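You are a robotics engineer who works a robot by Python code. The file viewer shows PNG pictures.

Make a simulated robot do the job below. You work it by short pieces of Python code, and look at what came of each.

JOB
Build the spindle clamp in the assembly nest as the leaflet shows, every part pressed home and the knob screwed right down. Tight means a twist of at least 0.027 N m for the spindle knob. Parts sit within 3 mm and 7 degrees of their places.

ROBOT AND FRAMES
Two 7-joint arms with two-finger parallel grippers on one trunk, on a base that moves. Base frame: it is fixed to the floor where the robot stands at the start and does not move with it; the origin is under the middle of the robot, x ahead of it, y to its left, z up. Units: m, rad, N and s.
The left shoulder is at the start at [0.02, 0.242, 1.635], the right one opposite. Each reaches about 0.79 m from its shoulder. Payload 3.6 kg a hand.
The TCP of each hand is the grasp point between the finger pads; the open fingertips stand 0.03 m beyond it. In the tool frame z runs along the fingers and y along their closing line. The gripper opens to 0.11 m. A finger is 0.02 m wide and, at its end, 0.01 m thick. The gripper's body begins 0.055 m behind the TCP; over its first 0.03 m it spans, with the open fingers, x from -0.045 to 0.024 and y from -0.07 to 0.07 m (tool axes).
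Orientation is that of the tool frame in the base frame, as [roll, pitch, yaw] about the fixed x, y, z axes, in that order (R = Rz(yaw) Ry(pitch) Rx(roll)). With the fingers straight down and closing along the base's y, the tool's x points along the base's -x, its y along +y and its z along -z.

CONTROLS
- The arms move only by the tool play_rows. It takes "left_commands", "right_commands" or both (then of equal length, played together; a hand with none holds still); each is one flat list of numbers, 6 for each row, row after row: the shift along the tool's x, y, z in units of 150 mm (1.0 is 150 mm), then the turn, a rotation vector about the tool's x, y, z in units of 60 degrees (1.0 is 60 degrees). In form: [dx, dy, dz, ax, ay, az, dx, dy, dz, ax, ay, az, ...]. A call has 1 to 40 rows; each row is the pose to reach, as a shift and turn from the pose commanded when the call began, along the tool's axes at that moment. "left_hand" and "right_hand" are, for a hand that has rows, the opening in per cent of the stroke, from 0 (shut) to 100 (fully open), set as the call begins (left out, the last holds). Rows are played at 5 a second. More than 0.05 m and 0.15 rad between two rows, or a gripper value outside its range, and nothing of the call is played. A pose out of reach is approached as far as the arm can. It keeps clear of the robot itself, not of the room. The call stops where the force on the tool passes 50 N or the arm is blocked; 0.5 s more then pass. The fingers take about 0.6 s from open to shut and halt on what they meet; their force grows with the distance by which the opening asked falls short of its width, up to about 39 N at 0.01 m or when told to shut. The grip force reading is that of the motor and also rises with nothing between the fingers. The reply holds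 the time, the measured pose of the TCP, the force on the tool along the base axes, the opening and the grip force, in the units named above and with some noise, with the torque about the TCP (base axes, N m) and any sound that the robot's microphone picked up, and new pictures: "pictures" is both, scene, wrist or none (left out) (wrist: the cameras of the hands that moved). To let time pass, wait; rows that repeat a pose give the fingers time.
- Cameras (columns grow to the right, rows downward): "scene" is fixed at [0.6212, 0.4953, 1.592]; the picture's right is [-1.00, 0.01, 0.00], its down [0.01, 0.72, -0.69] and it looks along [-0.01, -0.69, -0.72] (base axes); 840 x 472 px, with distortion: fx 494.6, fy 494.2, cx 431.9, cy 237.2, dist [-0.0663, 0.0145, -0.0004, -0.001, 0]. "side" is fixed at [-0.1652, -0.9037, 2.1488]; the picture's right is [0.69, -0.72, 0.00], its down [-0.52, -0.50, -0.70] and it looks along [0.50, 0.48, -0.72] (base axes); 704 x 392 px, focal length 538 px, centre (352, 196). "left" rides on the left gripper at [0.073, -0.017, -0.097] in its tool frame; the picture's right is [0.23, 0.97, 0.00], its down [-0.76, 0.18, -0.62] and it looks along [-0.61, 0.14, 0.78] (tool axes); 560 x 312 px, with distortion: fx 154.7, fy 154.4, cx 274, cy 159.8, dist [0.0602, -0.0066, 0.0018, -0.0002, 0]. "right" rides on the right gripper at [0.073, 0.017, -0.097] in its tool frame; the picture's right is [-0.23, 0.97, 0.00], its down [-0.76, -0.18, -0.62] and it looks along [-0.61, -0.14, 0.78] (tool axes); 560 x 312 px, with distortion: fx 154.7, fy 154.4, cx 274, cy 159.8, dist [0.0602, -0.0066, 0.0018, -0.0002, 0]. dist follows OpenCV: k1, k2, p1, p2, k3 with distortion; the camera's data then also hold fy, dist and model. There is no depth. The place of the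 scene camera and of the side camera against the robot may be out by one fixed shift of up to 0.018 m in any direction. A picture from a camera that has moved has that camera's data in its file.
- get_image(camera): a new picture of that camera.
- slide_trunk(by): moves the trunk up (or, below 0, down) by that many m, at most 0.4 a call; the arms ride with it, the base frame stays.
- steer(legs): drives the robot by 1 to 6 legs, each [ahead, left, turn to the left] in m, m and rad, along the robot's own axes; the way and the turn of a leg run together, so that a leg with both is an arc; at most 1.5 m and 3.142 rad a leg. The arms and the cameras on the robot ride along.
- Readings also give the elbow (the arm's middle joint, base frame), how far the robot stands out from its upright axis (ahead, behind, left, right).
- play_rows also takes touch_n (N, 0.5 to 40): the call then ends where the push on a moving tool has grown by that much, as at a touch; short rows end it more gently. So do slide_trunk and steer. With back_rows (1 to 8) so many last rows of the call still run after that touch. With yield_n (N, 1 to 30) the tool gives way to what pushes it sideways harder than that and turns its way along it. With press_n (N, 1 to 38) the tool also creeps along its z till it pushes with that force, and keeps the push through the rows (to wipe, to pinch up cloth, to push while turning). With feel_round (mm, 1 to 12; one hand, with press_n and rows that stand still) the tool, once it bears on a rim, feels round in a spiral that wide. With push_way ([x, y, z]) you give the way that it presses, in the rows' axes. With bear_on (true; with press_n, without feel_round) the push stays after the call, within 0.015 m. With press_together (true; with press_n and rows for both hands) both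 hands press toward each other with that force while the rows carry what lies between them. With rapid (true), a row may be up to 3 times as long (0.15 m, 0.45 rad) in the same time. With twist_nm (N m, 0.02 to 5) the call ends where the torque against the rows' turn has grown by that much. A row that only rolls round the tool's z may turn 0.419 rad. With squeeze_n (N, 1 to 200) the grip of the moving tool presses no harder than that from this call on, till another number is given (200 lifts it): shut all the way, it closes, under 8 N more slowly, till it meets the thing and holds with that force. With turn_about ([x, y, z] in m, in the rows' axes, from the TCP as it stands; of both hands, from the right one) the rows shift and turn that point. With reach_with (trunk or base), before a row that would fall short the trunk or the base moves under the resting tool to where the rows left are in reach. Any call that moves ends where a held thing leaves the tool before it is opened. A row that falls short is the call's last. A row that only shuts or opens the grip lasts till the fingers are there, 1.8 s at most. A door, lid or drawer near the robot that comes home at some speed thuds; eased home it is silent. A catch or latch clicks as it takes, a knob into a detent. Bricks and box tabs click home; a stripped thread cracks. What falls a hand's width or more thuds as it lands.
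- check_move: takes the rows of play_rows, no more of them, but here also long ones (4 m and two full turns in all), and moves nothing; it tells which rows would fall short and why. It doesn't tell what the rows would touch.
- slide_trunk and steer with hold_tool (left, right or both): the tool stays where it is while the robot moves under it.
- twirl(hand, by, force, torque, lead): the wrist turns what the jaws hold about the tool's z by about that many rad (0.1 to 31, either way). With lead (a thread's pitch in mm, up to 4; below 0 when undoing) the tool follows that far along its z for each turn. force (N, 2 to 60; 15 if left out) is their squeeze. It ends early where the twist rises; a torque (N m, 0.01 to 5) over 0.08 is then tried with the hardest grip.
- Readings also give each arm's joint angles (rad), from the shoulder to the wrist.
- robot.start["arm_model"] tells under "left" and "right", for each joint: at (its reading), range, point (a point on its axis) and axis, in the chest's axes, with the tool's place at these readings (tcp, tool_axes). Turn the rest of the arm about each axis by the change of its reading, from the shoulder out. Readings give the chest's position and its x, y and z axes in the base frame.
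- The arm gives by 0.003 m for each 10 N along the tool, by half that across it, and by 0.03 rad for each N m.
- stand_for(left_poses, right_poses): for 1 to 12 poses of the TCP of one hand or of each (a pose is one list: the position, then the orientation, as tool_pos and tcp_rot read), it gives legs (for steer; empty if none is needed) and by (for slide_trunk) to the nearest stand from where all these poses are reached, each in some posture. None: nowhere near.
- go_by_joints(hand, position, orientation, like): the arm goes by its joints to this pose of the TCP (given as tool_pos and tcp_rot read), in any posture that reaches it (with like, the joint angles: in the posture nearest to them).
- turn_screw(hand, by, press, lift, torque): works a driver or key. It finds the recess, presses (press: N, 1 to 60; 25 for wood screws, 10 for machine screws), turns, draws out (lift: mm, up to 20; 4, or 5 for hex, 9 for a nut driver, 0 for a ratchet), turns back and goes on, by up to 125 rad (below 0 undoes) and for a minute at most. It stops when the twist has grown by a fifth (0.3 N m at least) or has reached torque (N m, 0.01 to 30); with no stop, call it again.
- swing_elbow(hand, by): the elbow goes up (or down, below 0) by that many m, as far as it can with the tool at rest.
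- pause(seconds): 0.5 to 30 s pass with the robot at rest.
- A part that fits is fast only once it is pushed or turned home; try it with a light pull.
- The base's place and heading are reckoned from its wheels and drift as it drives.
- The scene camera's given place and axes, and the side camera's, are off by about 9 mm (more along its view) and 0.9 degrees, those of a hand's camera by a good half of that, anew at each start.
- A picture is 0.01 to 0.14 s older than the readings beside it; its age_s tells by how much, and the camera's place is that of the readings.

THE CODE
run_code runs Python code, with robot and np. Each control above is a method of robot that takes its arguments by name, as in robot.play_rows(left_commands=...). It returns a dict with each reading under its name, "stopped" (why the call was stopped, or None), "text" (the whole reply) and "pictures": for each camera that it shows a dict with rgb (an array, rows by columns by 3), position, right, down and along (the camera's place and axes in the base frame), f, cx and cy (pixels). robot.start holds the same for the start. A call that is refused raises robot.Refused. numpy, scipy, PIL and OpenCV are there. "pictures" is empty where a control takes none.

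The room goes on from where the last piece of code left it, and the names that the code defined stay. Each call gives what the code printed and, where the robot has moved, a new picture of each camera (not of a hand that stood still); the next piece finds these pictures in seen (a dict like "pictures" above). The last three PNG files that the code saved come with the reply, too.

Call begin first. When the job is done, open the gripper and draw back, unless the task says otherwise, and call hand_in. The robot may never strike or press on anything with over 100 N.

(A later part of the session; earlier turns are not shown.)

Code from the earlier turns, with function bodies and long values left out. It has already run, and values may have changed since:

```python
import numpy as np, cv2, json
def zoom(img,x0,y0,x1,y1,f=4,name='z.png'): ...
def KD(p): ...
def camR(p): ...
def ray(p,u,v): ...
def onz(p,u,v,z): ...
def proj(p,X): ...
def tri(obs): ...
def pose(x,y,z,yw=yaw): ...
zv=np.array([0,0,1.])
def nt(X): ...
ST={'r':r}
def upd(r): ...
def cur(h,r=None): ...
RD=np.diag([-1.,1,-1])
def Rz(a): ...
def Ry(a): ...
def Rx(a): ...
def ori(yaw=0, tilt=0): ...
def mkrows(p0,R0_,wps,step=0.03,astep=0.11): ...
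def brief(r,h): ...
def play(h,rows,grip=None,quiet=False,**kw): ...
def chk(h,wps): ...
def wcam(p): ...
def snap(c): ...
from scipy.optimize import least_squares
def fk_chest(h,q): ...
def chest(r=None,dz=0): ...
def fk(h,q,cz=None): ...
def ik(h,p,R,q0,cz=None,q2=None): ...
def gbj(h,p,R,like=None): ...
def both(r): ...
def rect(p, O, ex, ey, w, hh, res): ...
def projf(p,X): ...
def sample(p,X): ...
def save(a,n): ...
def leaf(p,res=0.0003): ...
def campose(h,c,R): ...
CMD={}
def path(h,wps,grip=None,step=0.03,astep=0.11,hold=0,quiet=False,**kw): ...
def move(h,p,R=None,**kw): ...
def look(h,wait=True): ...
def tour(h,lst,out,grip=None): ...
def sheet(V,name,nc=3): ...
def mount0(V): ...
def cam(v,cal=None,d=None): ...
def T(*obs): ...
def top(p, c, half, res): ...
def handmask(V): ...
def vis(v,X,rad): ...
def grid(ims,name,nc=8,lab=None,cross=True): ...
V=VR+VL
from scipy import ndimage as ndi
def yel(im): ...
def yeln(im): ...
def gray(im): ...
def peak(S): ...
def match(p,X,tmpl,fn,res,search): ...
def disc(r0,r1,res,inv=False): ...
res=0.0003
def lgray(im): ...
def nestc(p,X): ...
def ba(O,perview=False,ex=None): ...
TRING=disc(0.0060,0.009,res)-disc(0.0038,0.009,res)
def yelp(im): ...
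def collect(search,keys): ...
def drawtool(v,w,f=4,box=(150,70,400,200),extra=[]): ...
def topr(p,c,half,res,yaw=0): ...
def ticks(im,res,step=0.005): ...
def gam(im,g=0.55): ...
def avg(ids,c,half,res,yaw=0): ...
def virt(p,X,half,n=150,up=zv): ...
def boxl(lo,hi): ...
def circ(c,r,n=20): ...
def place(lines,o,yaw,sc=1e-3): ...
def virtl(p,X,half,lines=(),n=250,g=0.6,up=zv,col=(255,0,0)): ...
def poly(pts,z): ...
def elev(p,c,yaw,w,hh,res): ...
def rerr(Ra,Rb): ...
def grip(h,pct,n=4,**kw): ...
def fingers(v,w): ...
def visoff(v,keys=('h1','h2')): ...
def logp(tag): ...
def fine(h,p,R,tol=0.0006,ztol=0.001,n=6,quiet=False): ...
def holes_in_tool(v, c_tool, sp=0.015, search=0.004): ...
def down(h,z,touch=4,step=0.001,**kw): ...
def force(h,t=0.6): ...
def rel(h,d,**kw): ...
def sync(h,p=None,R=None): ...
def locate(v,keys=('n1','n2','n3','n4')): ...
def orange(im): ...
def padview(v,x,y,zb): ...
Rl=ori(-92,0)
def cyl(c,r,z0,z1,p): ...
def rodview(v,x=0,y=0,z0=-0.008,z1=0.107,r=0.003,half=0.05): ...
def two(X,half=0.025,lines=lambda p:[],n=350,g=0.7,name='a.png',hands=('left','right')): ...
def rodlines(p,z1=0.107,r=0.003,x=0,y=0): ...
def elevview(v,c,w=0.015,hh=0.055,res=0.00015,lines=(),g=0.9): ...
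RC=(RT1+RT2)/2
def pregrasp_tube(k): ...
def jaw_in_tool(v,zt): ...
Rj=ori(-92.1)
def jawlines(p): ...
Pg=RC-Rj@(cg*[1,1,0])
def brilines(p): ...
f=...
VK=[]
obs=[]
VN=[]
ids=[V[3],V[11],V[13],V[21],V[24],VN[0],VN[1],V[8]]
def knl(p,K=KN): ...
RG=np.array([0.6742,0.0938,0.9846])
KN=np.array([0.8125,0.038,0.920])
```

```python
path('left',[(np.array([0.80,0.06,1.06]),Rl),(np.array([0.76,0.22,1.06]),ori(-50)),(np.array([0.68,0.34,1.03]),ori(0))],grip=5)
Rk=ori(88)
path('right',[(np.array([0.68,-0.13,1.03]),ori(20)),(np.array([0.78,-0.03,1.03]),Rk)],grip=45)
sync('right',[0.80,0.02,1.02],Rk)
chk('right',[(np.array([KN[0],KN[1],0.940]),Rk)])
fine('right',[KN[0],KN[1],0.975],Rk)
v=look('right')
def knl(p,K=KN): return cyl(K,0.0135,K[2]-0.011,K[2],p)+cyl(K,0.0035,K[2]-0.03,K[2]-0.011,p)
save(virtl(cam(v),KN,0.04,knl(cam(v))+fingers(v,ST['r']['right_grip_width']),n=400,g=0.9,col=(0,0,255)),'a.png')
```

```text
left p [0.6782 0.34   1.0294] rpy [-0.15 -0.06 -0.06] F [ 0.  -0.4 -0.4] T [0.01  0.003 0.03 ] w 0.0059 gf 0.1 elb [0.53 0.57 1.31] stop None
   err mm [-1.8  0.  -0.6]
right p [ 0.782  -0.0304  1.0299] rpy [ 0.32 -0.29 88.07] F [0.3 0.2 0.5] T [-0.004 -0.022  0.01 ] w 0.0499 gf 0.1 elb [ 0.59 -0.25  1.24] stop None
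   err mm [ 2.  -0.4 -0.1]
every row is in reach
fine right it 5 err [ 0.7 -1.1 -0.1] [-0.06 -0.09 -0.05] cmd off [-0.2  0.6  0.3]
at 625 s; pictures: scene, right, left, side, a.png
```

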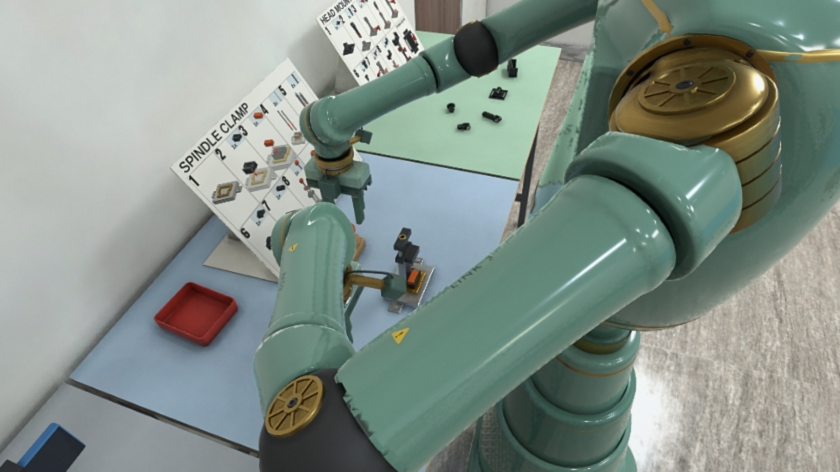

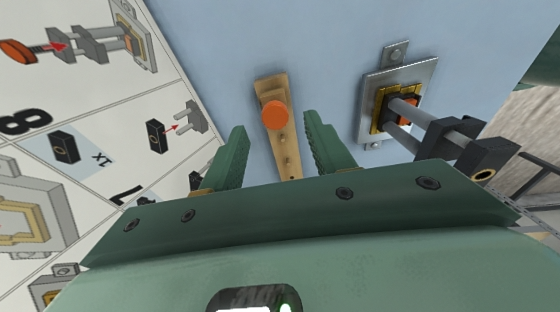

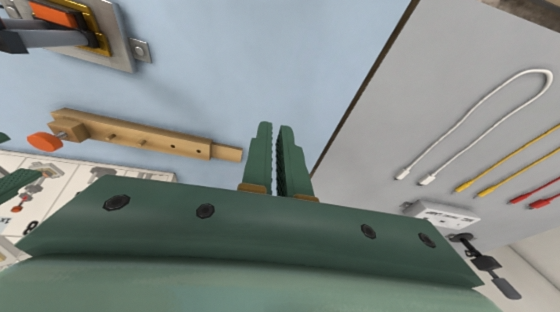

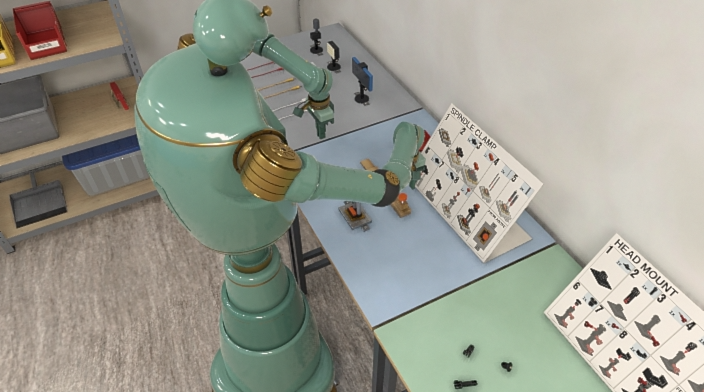

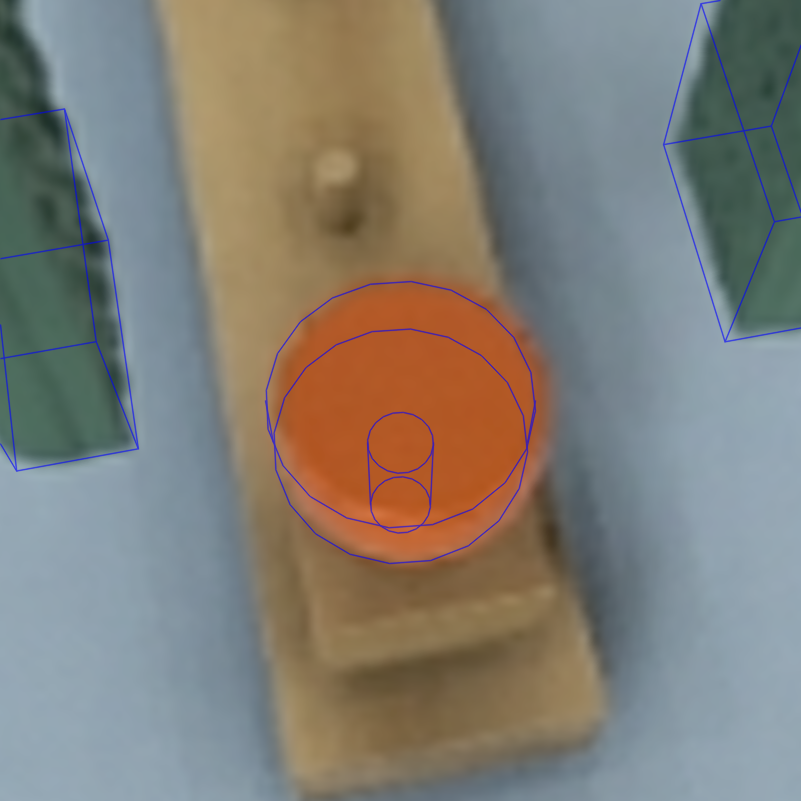

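```python
from scipy.spatial import ConvexHull
def orange_edge(p,X,half=0.024,n=120):
    im=virt(p,X,half,n).astype(np.float32); m=(im[...,0]-im[...,1])/(im[...,0]+im[...,1]+20)
    mk=(m>0.21).astype(np.uint8); lb,k=ndi.label(mk); mk=(lb==lb[n,n]).astype(np.uint8)
    c=max(cv2.findContours(mk,cv2.RETR_EXTERNAL,cv2.CHAIN_APPROX_NONE)[0],key=len)[::4,0].astype(float)
    return (c-n)*half/n
def sil_res(p,X,E,K,R_,H_,Rm=np.eye(3)):
    o=p['position']; d=X-o; D=np.linalg.norm(d); d=d/D; rr=np.cross(d,zv); rr/=np.linalg.norm(rr); dn=np.cross(d,rr)
    a=np.linspace(0,2*np.pi,48,endpoint=False); ring=np.c_[np.cos(a),np.sin(a),0*a]*R_
    P_=K+np.vstack([ring,ring-[0,0,H_]])@Rm.T-o; P_=P_*D/(P_@d)[:,None]; Q=np.c_[P_@rr,P_@dn]
    eq=ConvexHull(Q).equations; return (E@eq[:,:2].T+eq[:,2]).max(1)
vv=[V[3],V[11],V[21],V[24],VN[0],VN[1],v,V[8]]; X0=KN-[0,0,0.005]
Es=[orange_edge(cam(a),X0) for a in vv]
o=least_squares(lambda x:np.concatenate([sil_res(cam(a),X0,E_,x[:3],x[3],x[4]) for a,E_ in zip(vv,Es)])*1e3,np.r_[KN,0.014,0.011],loss='soft_l1',f_scale=0.5,x_scale=1e-3)
print(o.x,np.std(o.fun)); KN=o.x[:3].copy(); KR,KH=o.x[3:]
def knob_in_tool(v,ztop):
    p=cam(v); tp,tR=v['tool']; X=tp+tR@[0,0,ztop+0.005]; E_=orange_edge(p,X)
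    f=lambda x:sil_res(p,X,E_,tp+tR@[x[0],x[1],ztop],KR,KH)*1e3
    o=least_squares(f,[0,0],loss='cauchy',f_scale=0.3,x_scale=1e-3); print('knob in tool mm',o.x*1e3,'rms',np.median(np.abs(o.fun))); return o.x
Pk=KN.copy(); Pk[2]=KN[2]+0.0215
fine('right',Pk,Rk)
v=look('right'); kx=knob_in_tool(v,v['tool'][0][2]-KN[2])
def knl(p,K=None): K=KN if K is None else K; return cyl(K,KR,K[2]-KH,K[2],p)
save(virtl(cam(v),KN,0.04,knl(cam(v))+fingers(v,ST['r']['right_grip_width']),n=400,g=0.9,col=(0,0,255)),'a.png')
```

```text
[0.8129 0.038  0.9197 0.0132 0.0106] 0.5616941092247458
fine right it 1 err [-0.1 -0.1  0.9] [-0.06 -0.09 -0.05] cmd off [-0.1  0.6 -0. ]
knob in tool mm [-1.2798  0.3888] rms 0.35737864900046645
at 628 s; pictures: scene, right, side, a.png
```

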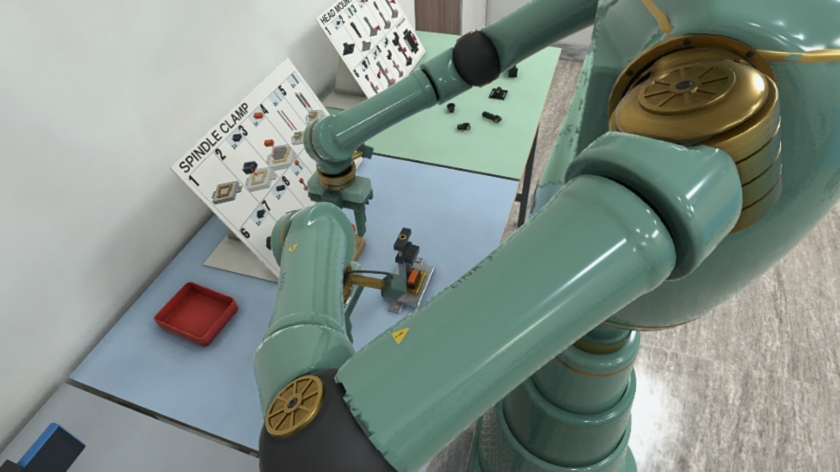

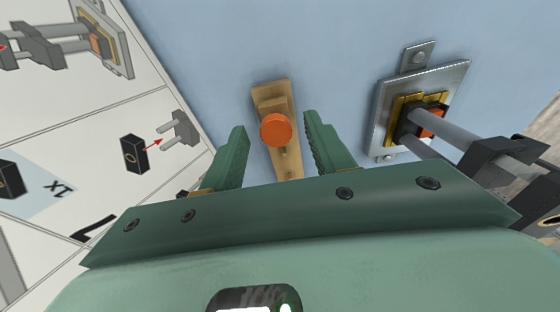

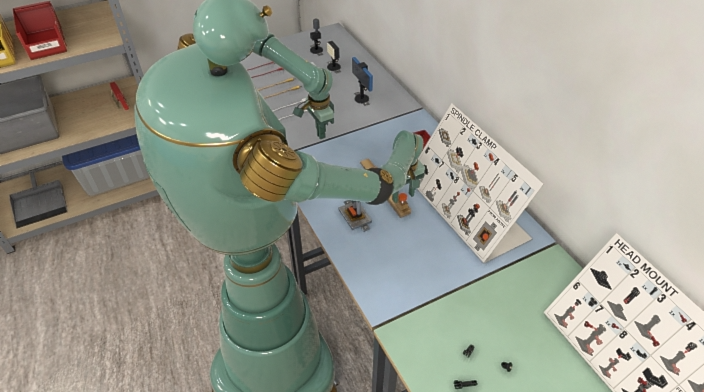

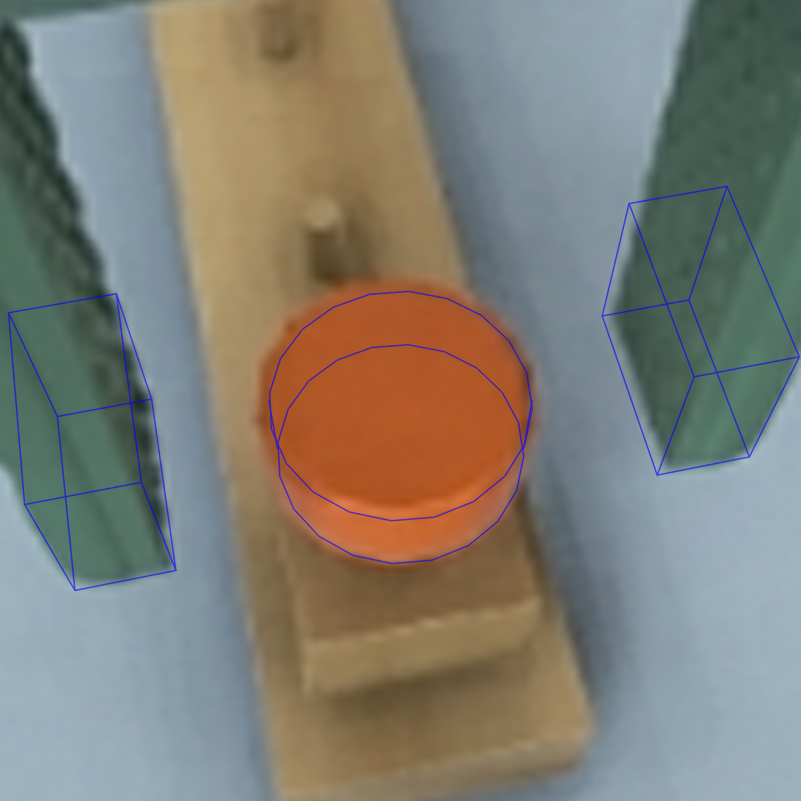

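```python
KR,KH=0.0138,0.0118; KN[2]=0.9204
def knob_in_tool(v,ztop,pr=True):
    p=cam(v); tp,tR=v['tool']; X=tp+tR@[0,0,ztop+0.005]
    n=120;half=0.024
    im=virt(p,X,half,n).astype(np.float32); m=(im[...,0]-im[...,1])/(im[...,0]+im[...,1]+20)
    mk=(m>0.19).astype(np.uint8); lb,k=ndi.label(mk); mk=(lb==lb[n,n]).astype(np.uint8)
    c=max(cv2.findContours(mk,cv2.RETR_EXTERNAL,cv2.CHAIN_APPROX_NONE)[0],key=len)[::3,0].astype(float); E_=(c-n)*half/n
    f=lambda x:sil_res(p,X,E_,tp+tR@[x[0],x[1],ztop],KR+x[2],KH+2*x[2])*1e3
    o=least_squares(f,[0,0,0],loss='soft_l1',f_scale=0.3,x_scale=1e-3)
    if pr: print('knob in tool mm',o.x*1e3,'rms',np.median(np.abs(o.fun)),'z',tp[2])
    return o.x[:2]
Pk=KN.copy(); Pk[2]=0.9415
for i in range(8):
    v=look('right'); kx=knob_in_tool(v,v['tool'][0][2]-KN[2])
    if abs(kx[0])<0.0004 and abs(kx[1])<0.0008 and abs(v['tool'][0][2]-Pk[2])<0.001: break
    d=v['tool'][1]@np.r_[kx,0]
    move('right',CMD['right'][0]+0.6*d+[0,0,0.5*(Pk[2]-v['tool'][0][2])],Rk,quiet=True,hold=1)
r=grip('right',0,n=7,squeeze_n=20); force('right'); zg=cur('right')[0][2]; ZT=zg-KN[2]
v0=look('right'); knob_in_tool(v0,ZT)
r=rel('right',[0,0,0.055],step=0.003,touch_n=8)
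v=look('right'); kx=knob_in_tool(v,ZT)
save(np.hstack([virtl(cam(a),a['tool'][0]-[0,0,0.03],0.04,n=350,g=0.9) for a in (v0,v)]),'a.png')
```

```text
knob in tool mm [-0.525   0.4784 -0.0957] rms 0.2048272279447476 z 0.9421
knob in tool mm [ 0.4429 -0.4132 -0.1191] rms 0.185793680614681 z 0.9413
knob in tool mm [ 0.4466 -0.3876 -0.1158] rms 0.21580702130489723 z 0.9413
knob in tool mm [-0.2396  0.3883 -0.1477] rms 0.20101959812067124 z 0.9407
right p [0.8129 0.038  0.9403] rpy [-0.03  0.06 88.07] F [-0.5  0.5 -0.7] T [ 0.012 -0.007  0.02 ] w 0.0266 gf 18.2 elb [ 0.6  -0.13  1.22] stop None
   err mm [-0.1 -0.3 -0.8]
F [ 0.17  0.2  -0.07] T [-0.005 -0.054  0.01 ] p [0.8129 0.0379 0.9403]
knob in tool mm [ 0.3232 -0.2772 -0.2349] rms 0.27291210245414427 z 0.9403
right p [0.8136 0.0377 0.9962] rpy [-0.03  0.06 87.95] F [-0.4  1.4  0.2] T [-0.011 -0.034 -0.02 ] w 0.0266 gf 17.9 elb [ 0.6  -0.15  1.24] stop None
   err mm [ 0.6 -0.6  0.1]
knob in tool mm [ 0.1277 -0.336  -0.6296] rms 0.2059018163702419 z 0.996
at 640 s; pictures: scene, right, side, a.png
```

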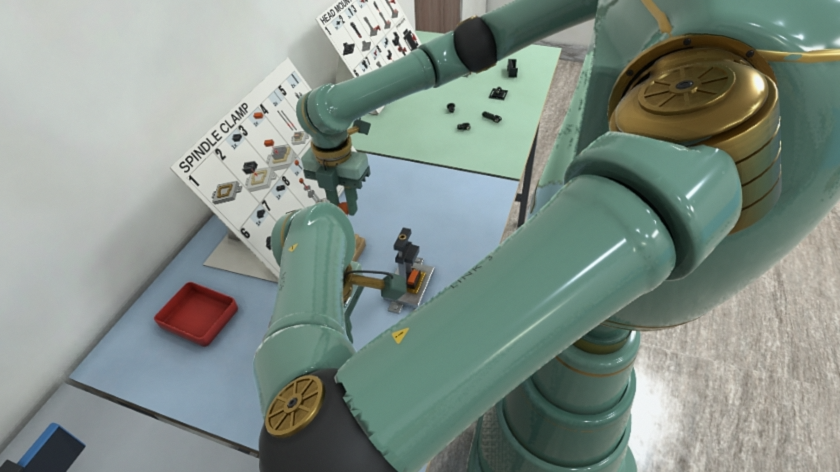

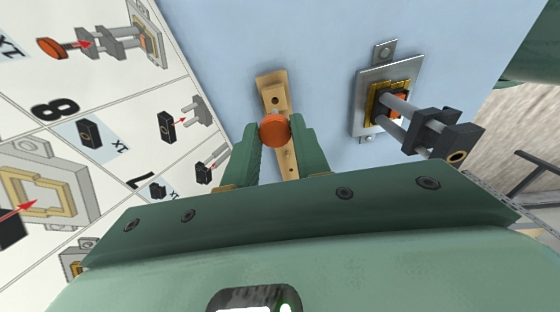

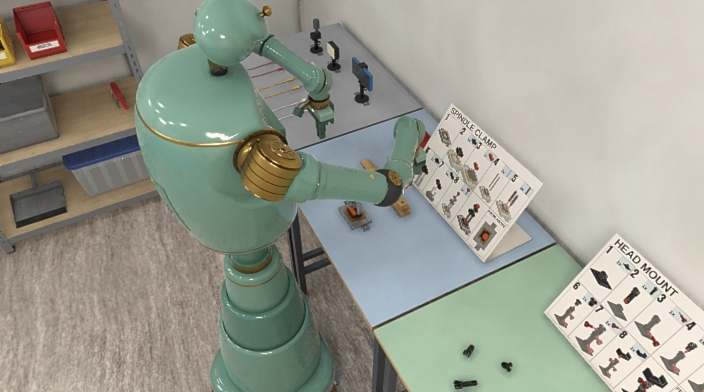

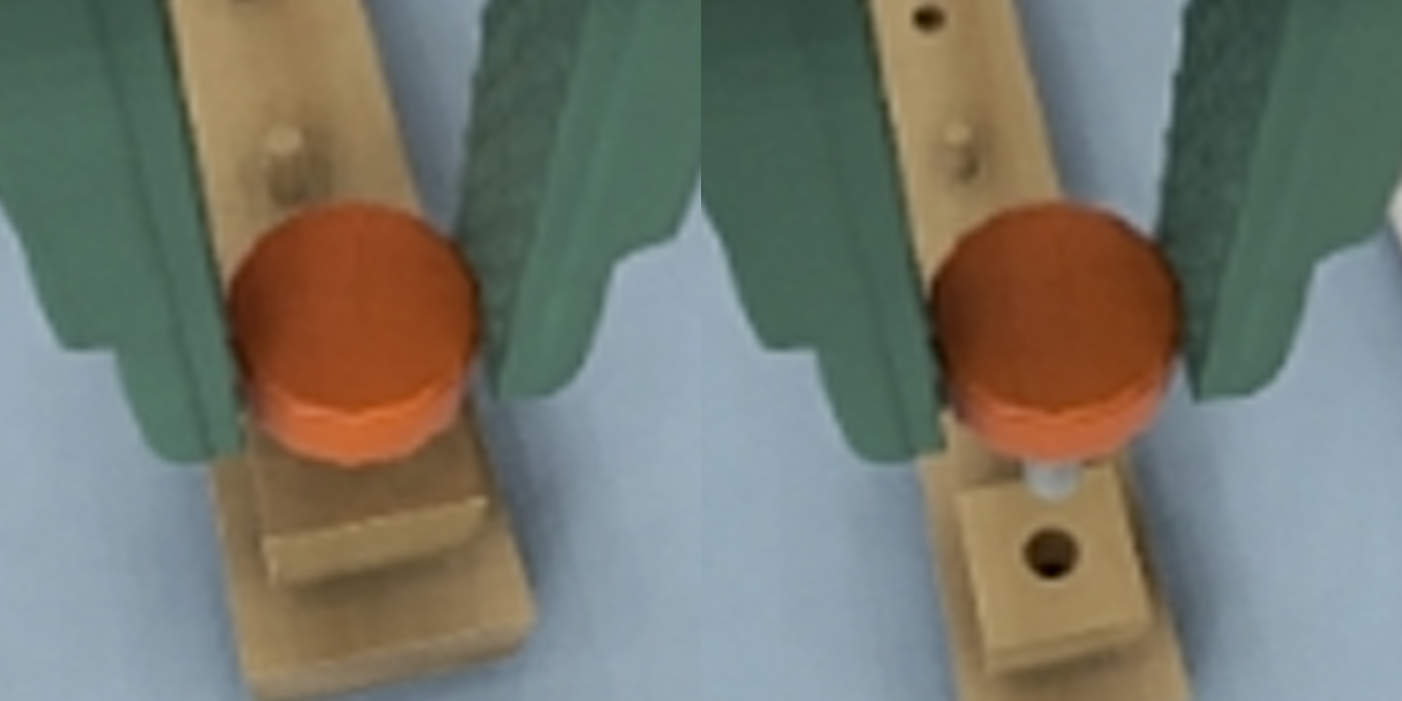

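```python
P=CMD['right'][0].copy(); P[2]=1.085
path('right',[(P,Rk),(np.array([RG[0],RG[1],1.085]),Rk)],quiet=True)
RoL=Rx(-40)@RD
OBL=(campose('left',[0.575,0.265,1.02],RoL),RoL); print(OBL[0])
move('left',OBL[0]+[0,0.04,0.03],RoL,quiet=True); move('left',OBL[0],RoL)
ims=[]
for yw in (88,135,178,220):
    fine('right',[RG[0],RG[1],1.075],ori(yw),n=3)
    v=look('left'); im,rv_=elevview(v,[RG[0],RG[1],1.02],w=0.025,hh=0.05,res=0.00012); ims.append(im)
print(rv_)
save(np.hstack(ims),'a.png')
```

```text
[0.648  0.2157 0.9348]
left p [0.6448 0.2144 0.933 ] rpy [-40.08   0.    -0.06] F [-0.5 -0.6 -0.6] T [-0.003  0.01   0.02 ] w 0.0059 gf 0.1 elb [0.5  0.54 1.22] stop None
   err mm [-3.2 -1.2 -1.8]
fine right it 2 err [ 1.2  0.7 -1.3] [-0.06 -0.03 -0.05] cmd off [0.4 0.7 0.3]
fine right it 2 err [-0.3 -1.9  2.5] [-0.11 -0.06 -0.24] cmd off [-0.3 -0.2  0.7]
fine right it 2 err [-0.2  1.3  1.6] [-0.1  -0.4   0.19] cmd off [-0.  -0.3 -0.1]
fine right it 0 err [ 0.2 -0.4 -0.4] [-0.06  0.02 -0.04] cmd off [0. 0. 0.]
[-0.8704 -0.4923  0.    ]
at 658 s; pictures: scene, right, left, side, a.png
```

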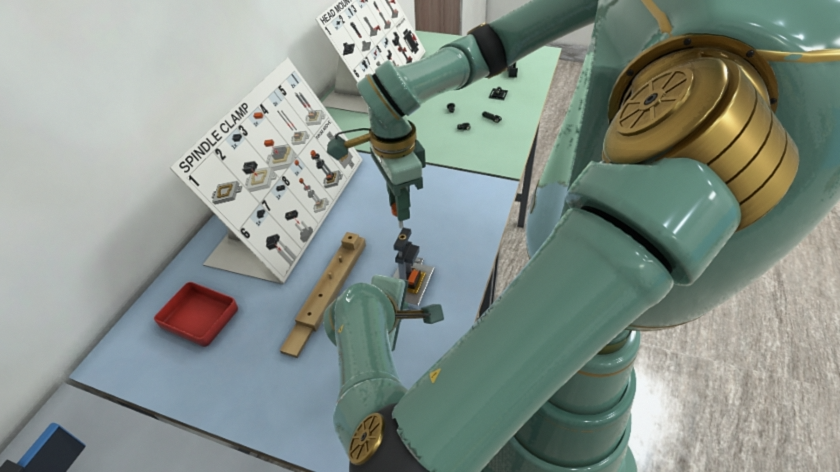

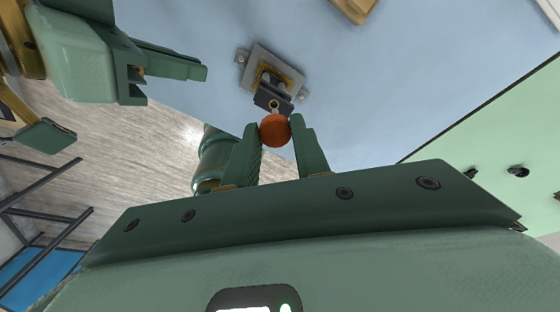

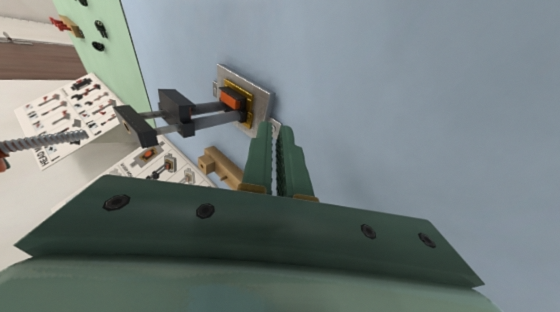

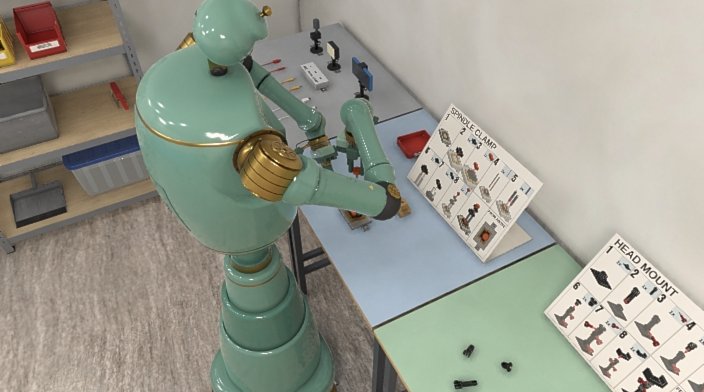

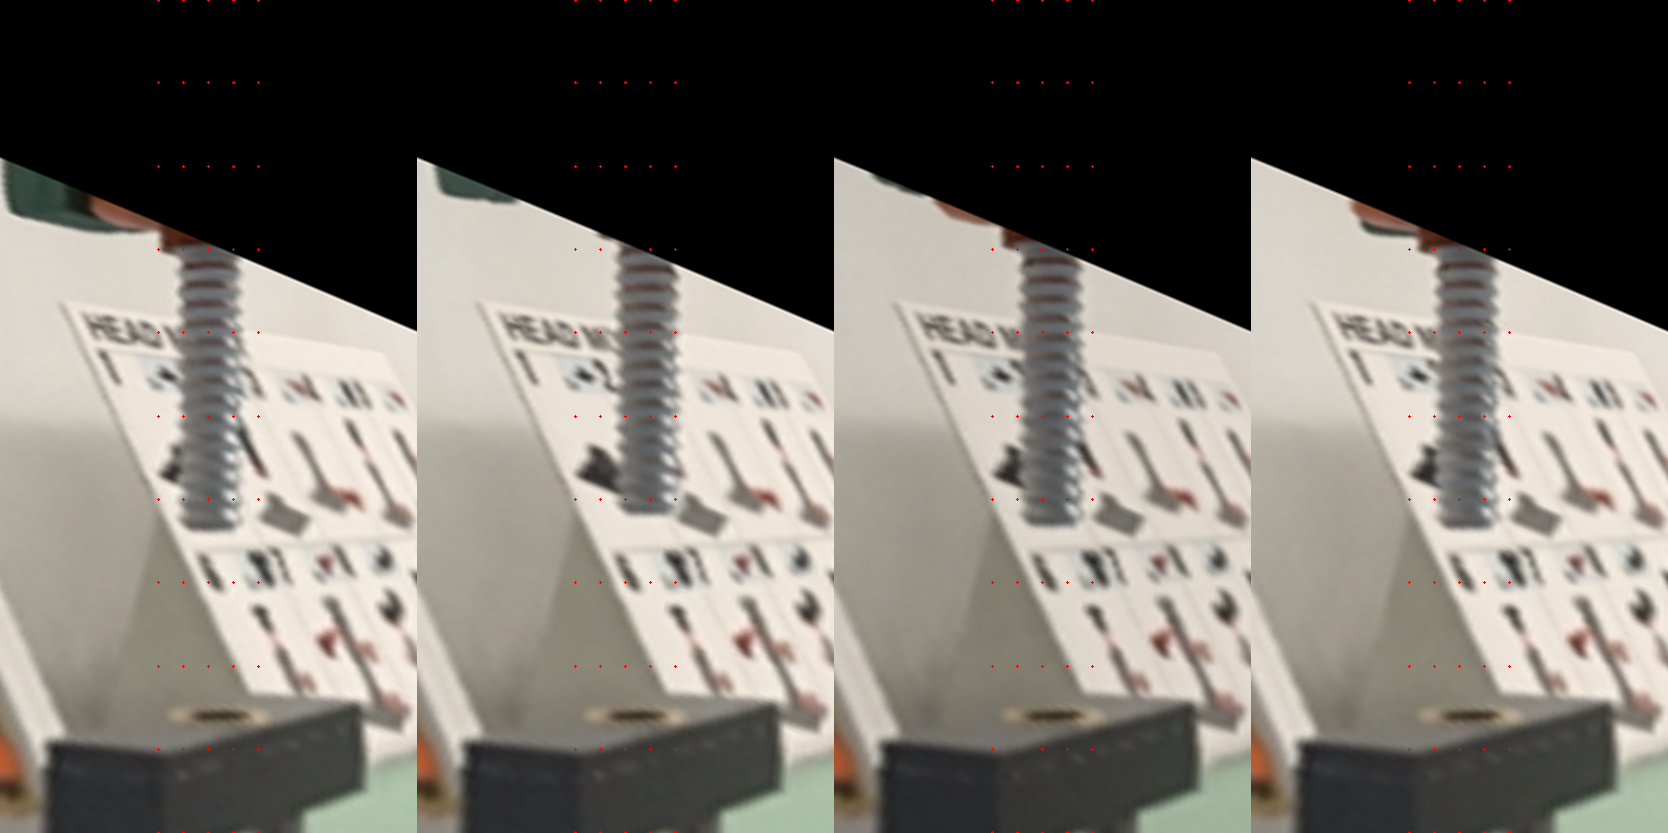

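```python
vs_=[look('left') for i in range(4)]
p=cam(vs_[0]); p['rgb']=np.mean([a['rgb'] for a in vs_],0).astype(np.float32)
c=np.array([RG[0],RG[1],1.025]); d=c-p['position']; yw=np.degrees(np.arctan2(d[1],d[0]))
im=elev(p,c,yw,0.01,0.022,0.00005); 
prof=im[150:700,195:235].mean((1,2)); prof=prof-ndi.gaussian_filter1d(prof,30)
fr=np.linspace(1/4.,1/0.9,600); sp=[abs(np.sum(prof*np.hanning(len(prof))*np.exp(-2j*np.pi*f*np.arange(len(prof))*0.05))) for f in fr]
print('pitch',1/fr[np.argmax(sp)])
raw=cv2.resize(p['rgb'][120:165,0:100],None,fx=10,fy=10,interpolation=cv2.INTER_LANCZOS4)
save(im,'a.png'); save(raw,'b.png')
```

```text
pitch 2.296485623003195
at 661 s; pictures: scene, side, a.png, b.png
```

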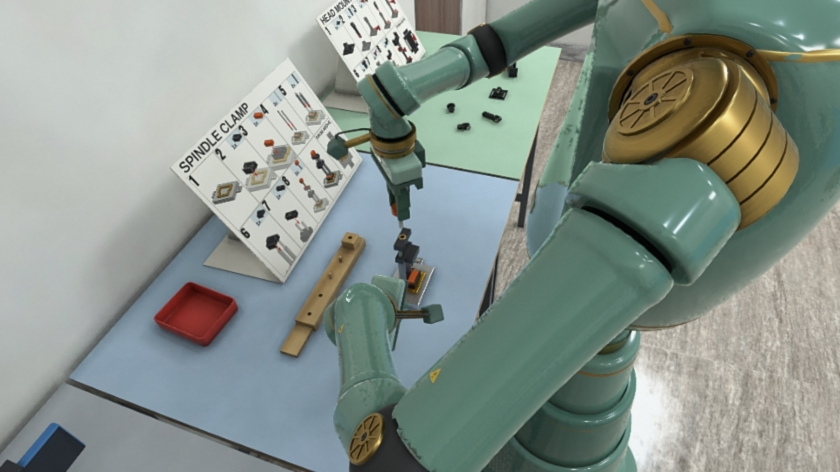

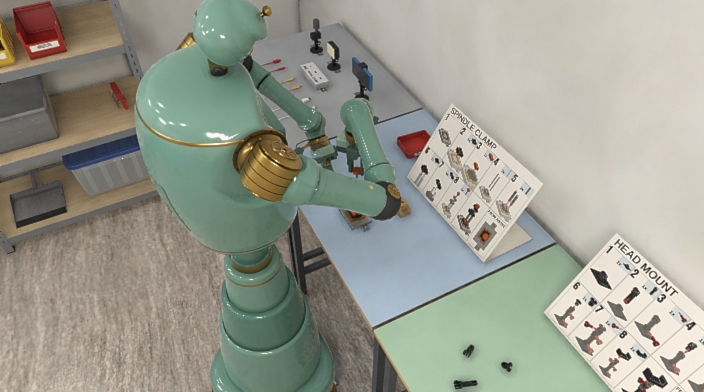

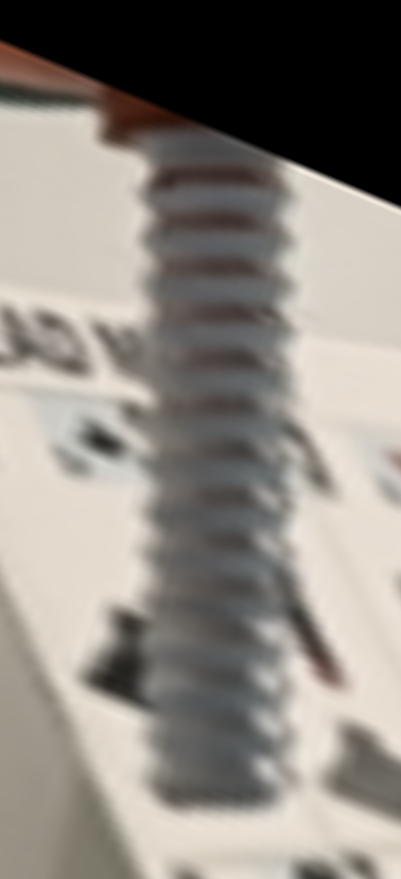

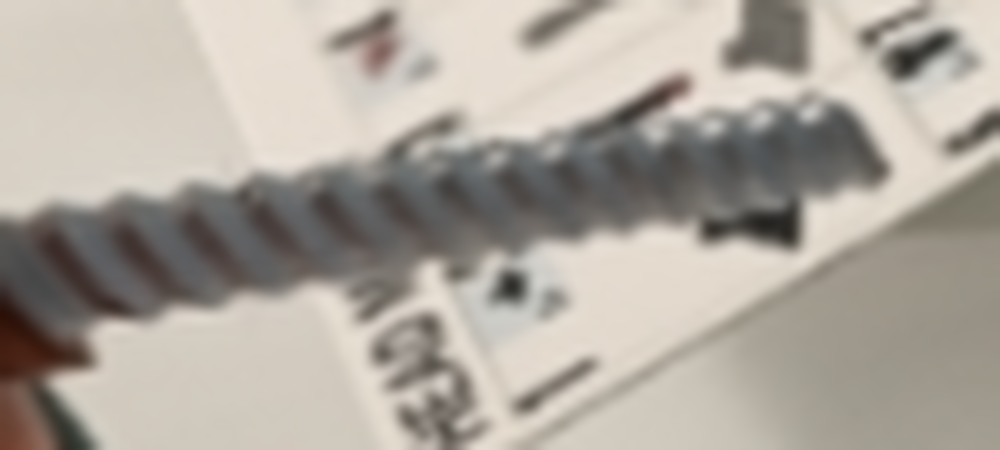

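```python
LS=0.068; Rs=ori(220)
fine('right',[RG[0],RG[1],RG[2]+LS+0.004],Rs)
vs=two(RG+[0,0,0.003],0.02,name='b.png',g=0.9)
r=down('right',RG[2]+LS-0.03,3); force('right'); print('tip depth mm',(RG[2]+LS-cur('right')[0][2])*1e3)
vs=two(RG+[0,0,0.003],0.03,g=0.9)
```

```text
fine right it 5 err [ 0.5 -1.  -1.4] [-0.19 -0.01 -0.15] cmd off [-0.2  0.4 -0.1]
right p [0.6748 0.0925 1.0409] rpy [   0.15    0.   -140.04] F [2.6 0.4 1.2] T [ 0.011 -0.038 -0.01 ] w 0.0266 gf 17.6 elb [ 0.57 -0.18  1.2 ] stop stopped in row 18 (right hand): the force on the tool changed by as much as was asked; the commanded pose now lies on the row's line, as far along as the tool got
    ["stopped in row 18 (right hand): the force on the tool changed by as much as was asked; the commanded pose now lies on the row's line, as far along as the tool got"]
F [ 1.13 -1.57  1.84] T [-0.037  0.02   0.02 ] p [0.675  0.0929 1.0409]
tip depth mm 11.700000000000044
at 671 s; pictures: scene, right, side, b.png, a.png
```

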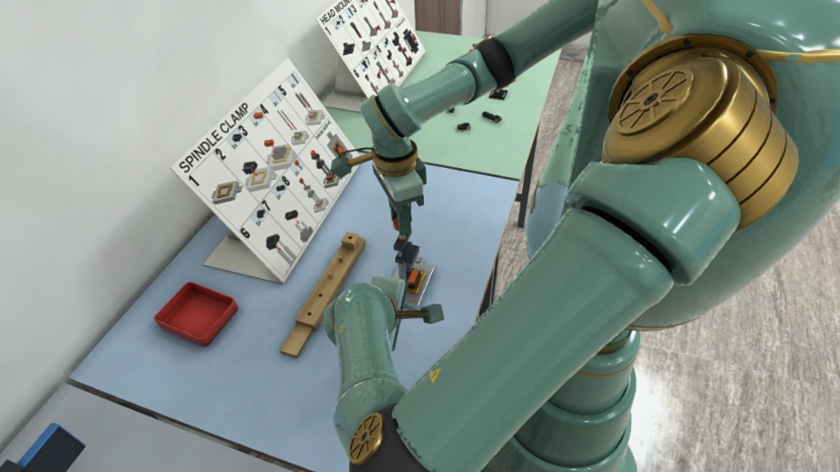

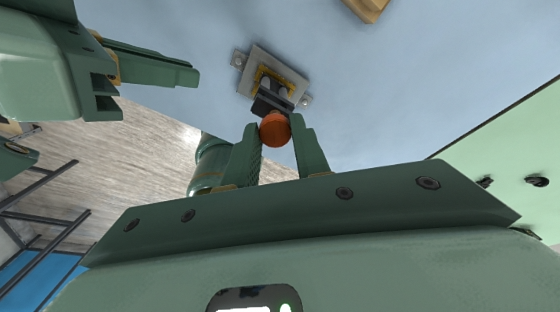

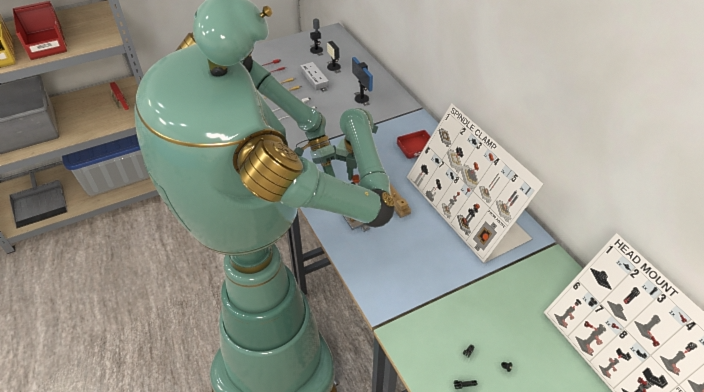

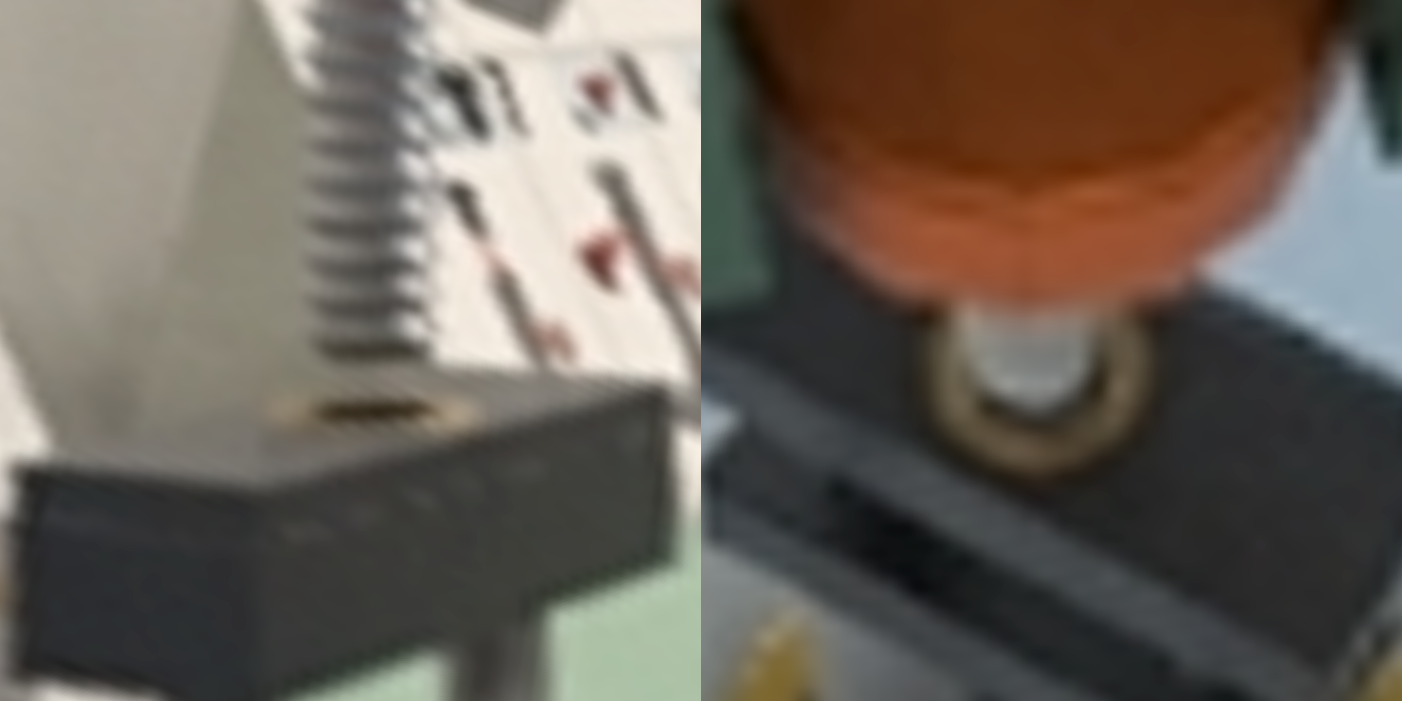

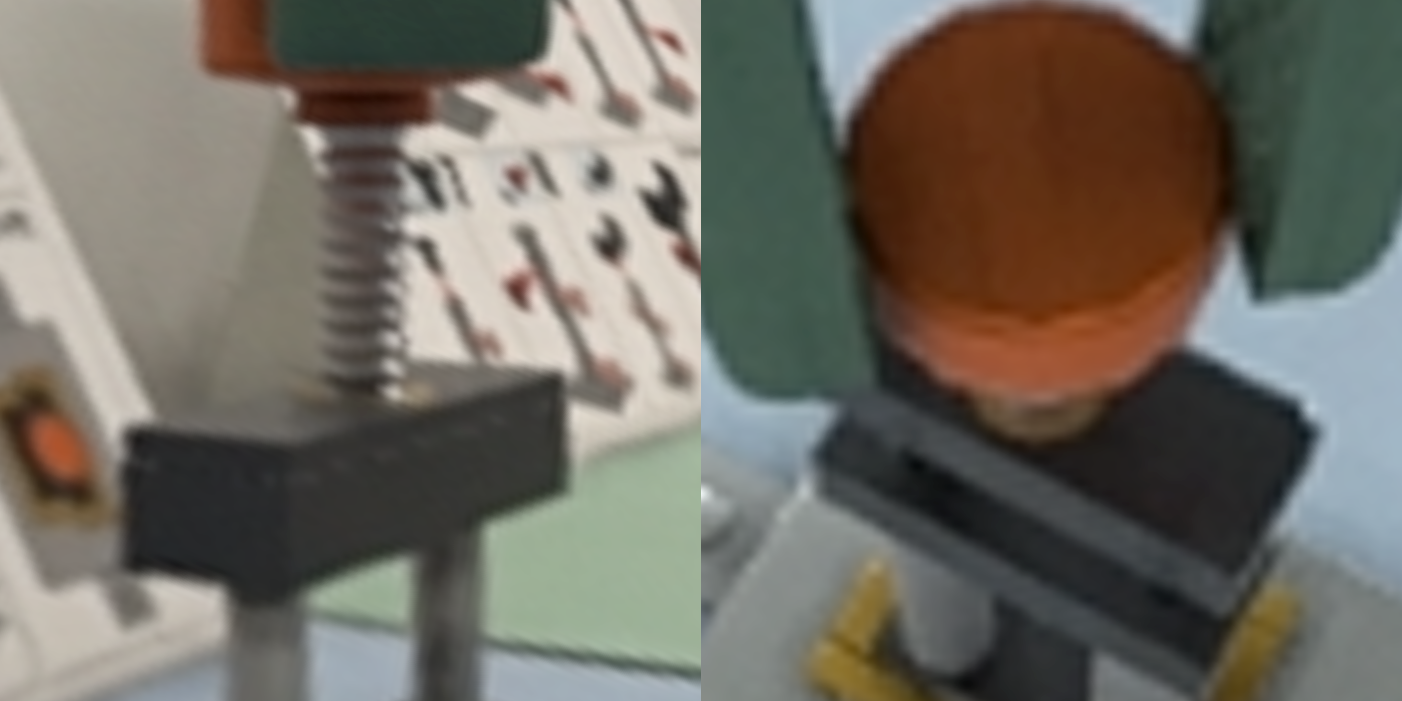

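```python
def gap(v=None):
    # height of the knob's boss above the bridge, from the left camera
    v=v or look('left'); p=cam(v); c=np.array([RG[0],RG[1],1.0]); d=c-p['position']; yw=np.degrees(np.arctan2(d[1],d[0]))
    im=elev(p,c,yw,0.03,0.055,0.0001); return im
r=move('right',CMD['right'][0],Rs,hold=8,press_n=4); force('right'); z0=cur('right')[0][2]
ims=[gap()]
def turn(h,deg,stepdeg=10,dz=0,hold=0,**kw):
    n=int(np.ceil(abs(deg)/stepdeg)); rows=[np.array([0,0,dz*(i+1)/n/0.15,0,0,deg*(i+1)/n/60.]) for i in range(n)]; rows+=[rows[-1]]*hold
    r=play(h,rows,**kw); CMD[h]=cur(h); return r
r=turn('right',170,8,press_n=4,twist_nm=0.08); force('right'); print('dz mm',(cur('right')[0][2]-z0)*1e3)
ims.append(gap()); save(np.hstack(ims),'a.png')
```

```text
right p [0.6749 0.0929 1.0409] rpy [   0.21    0.   -140.15] F [ 1.5 -2.9  4.2] T [-0.01  -0.003 -0.03 ] w 0.0266 gf 18.2 elb [ 0.57 -0.17  1.19] stop None
F [ 1.53 -2.75  3.91] T [-0.045 -0.024  0.01 ] p [0.6749 0.0929 1.0409]
right p [0.6736 0.0932 1.0396] rpy [-0.02  0.   49.91] F [ 1.9 -1.9  4.2] T [-0.096 -0.133  0.01 ] w 0.0266 gf 17.9 elb [ 0.59 -0.18  1.22] stop None
F [ 1.53 -2.13  3.73] T [-0.115 -0.139  0.03 ] p [0.6736 0.0932 1.0396]
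dz mm -1.2999999999998568
at 680 s; pictures: scene, right, side, a.png
```

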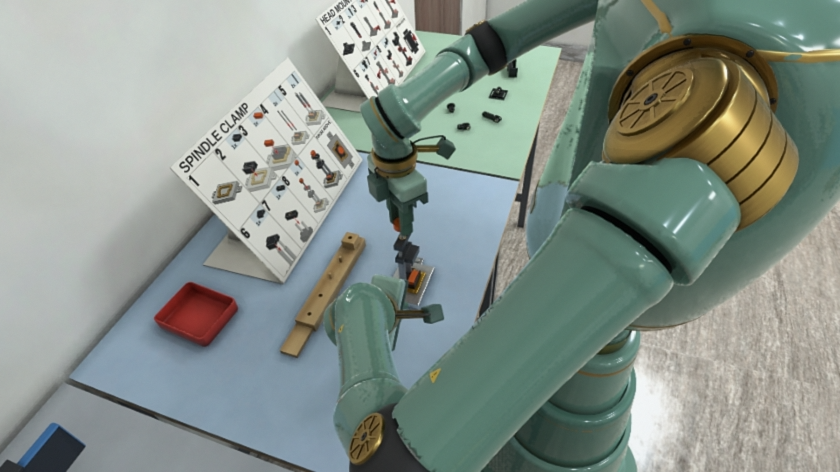

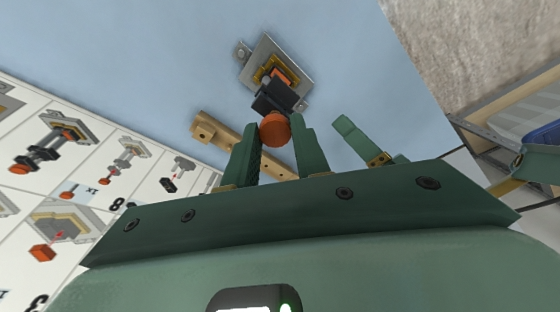

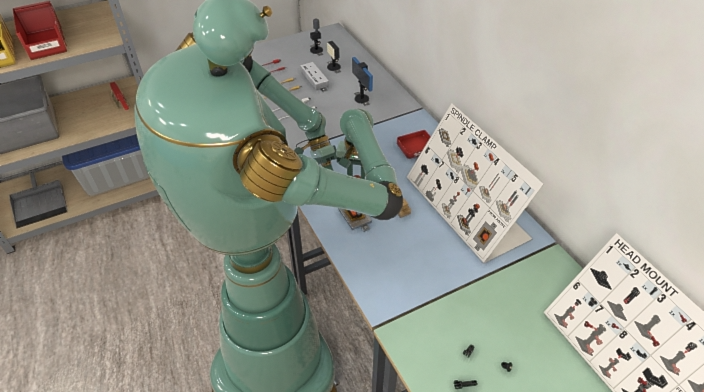

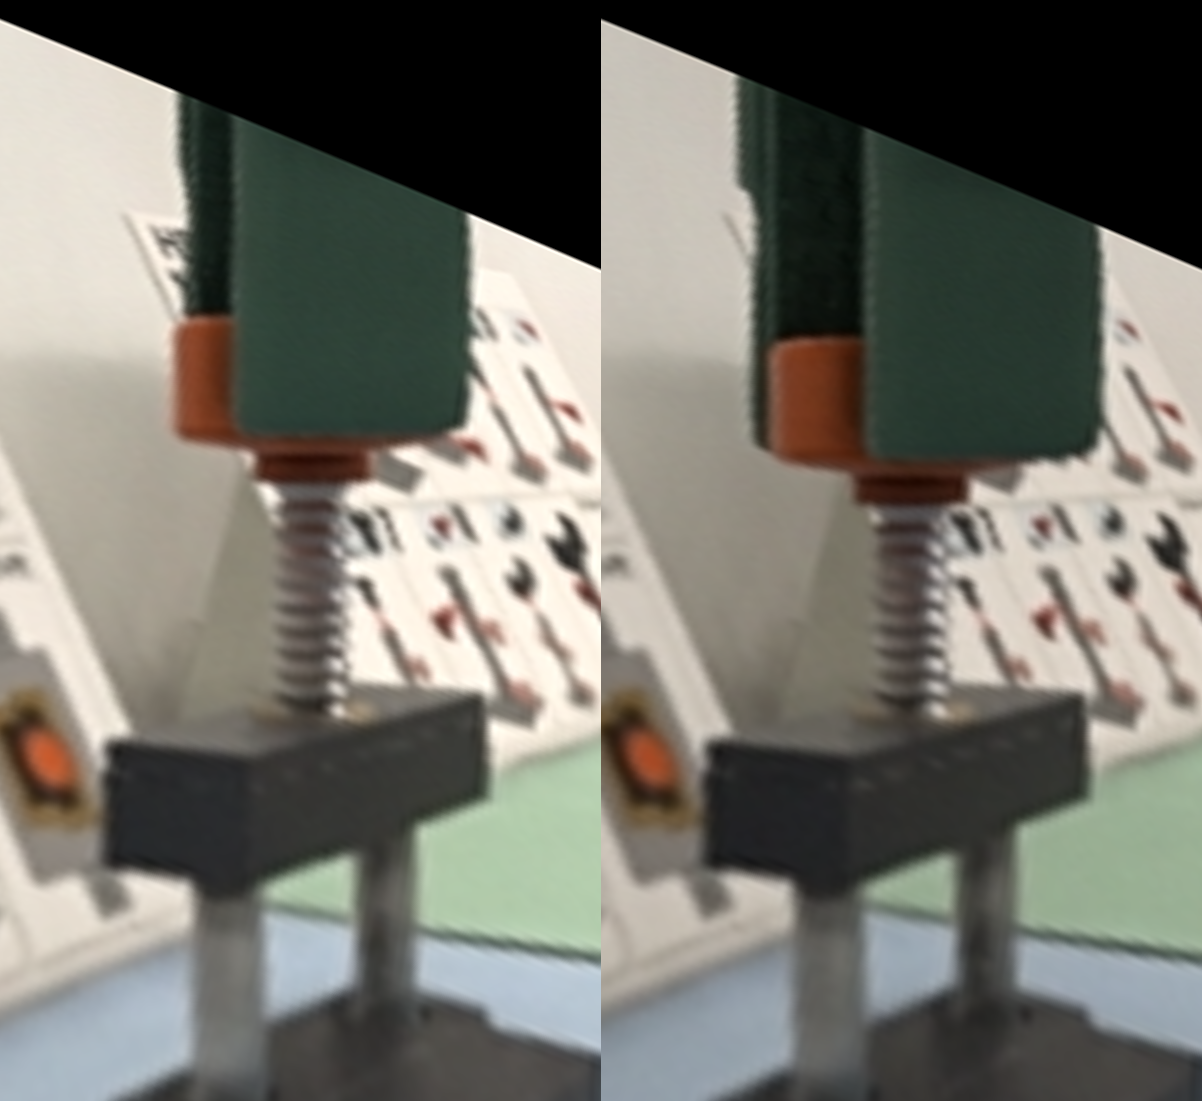

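```python
def boss_z(im):
    a=im[:,285:340].astype(float).mean(1); m=(a[:,0]-a[:,1])/(a[:,0]+a[:,1]+10); m=ndi.gaussian_filter1d(m,2)
    i=np.where(m[:760]>0.22)[0].max(); return 1.0-(i+(m[i]-0.22)/(m[i]-m[i+1])-550)*1e-4
print([boss_z(i) for i in ims])
r=turn('right',100,8,press_n=4,twist_nm=0.08); force('right')
ims.append(gap()); print([boss_z(i) for i in ims]); save(np.hstack(ims[1:]),'a.png')
print(r['text'])
```

```text
[np.float64(1.0070435660177304), np.float64(1.0047945689044453)]
right p [0.6741 0.0946 1.0385] rpy [ -0.03  -0.17 -49.91] F [ 2.4 -1.8  0.4] T [-0.051 -0.005 -0.01 ] w 0.0266 gf 18.0 elb [ 0.6  -0.19  1.23] stop None
F [ 2.1  -2.65  0.88] T [-0.055 -0.027  0.05 ] p [0.6741 0.0946 1.0385]
[np.float64(1.0070435660177304), np.float64(1.0047945689044453), np.float64(1.0035899387586993)]
clock: 683.1
left_tool_pos: [0.6796, 0.0196, 0.9333]
left_tcp_rot: [-2.442, 0.001, 2.849]
left_wrist_force: [0.1, -0.2, -1.0]
left_torque: [-0.02, -0.01, 0.03]
left_grip_width: 0.0059
left_gripper_force: 0.1
left_joint angles: [0.744, 0.791, -1.522, 1.682, 1.663, -0.67, 0.785]
left_elbow: [0.6353, 0.3734, 1.222]
right_tool_pos: [0.6729, -0.1031, 1.0385]
right_tcp_rot: [-3.141, 0.003, 1.979]
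right_wrist_force: [1.8, -2.4, 0.4]
right_torque: [-0.05, 0.01, -0.01]
right_grip_width: 0.0266
right_gripper_force: 18.0
right_joint angles: [1.011, 0.23, -1.454, 1.682, 1.644, -1.962, 2.918]
right_elbow: [0.5198, -0.3528, 1.2343]
right joints allow a turn about the tool's z of: [0.0, -5.934]
trunk travel left (down, up): [-0.516, 0.247]
robot x, y, heading: [0.3273, 0.0051, -0.297]
stands out: [0.42, 0.318, 0.51, 0.342]
chest position: [0.3374, 0.0038, 1.4025]
chest axes: [[0.9567, -0.2903, -0.0236], [0.2904, 0.9569, 0.0003], [0.0225, -0.0071, 0.9997]]
at 684 s; pictures: scene, right, side, a.png
```

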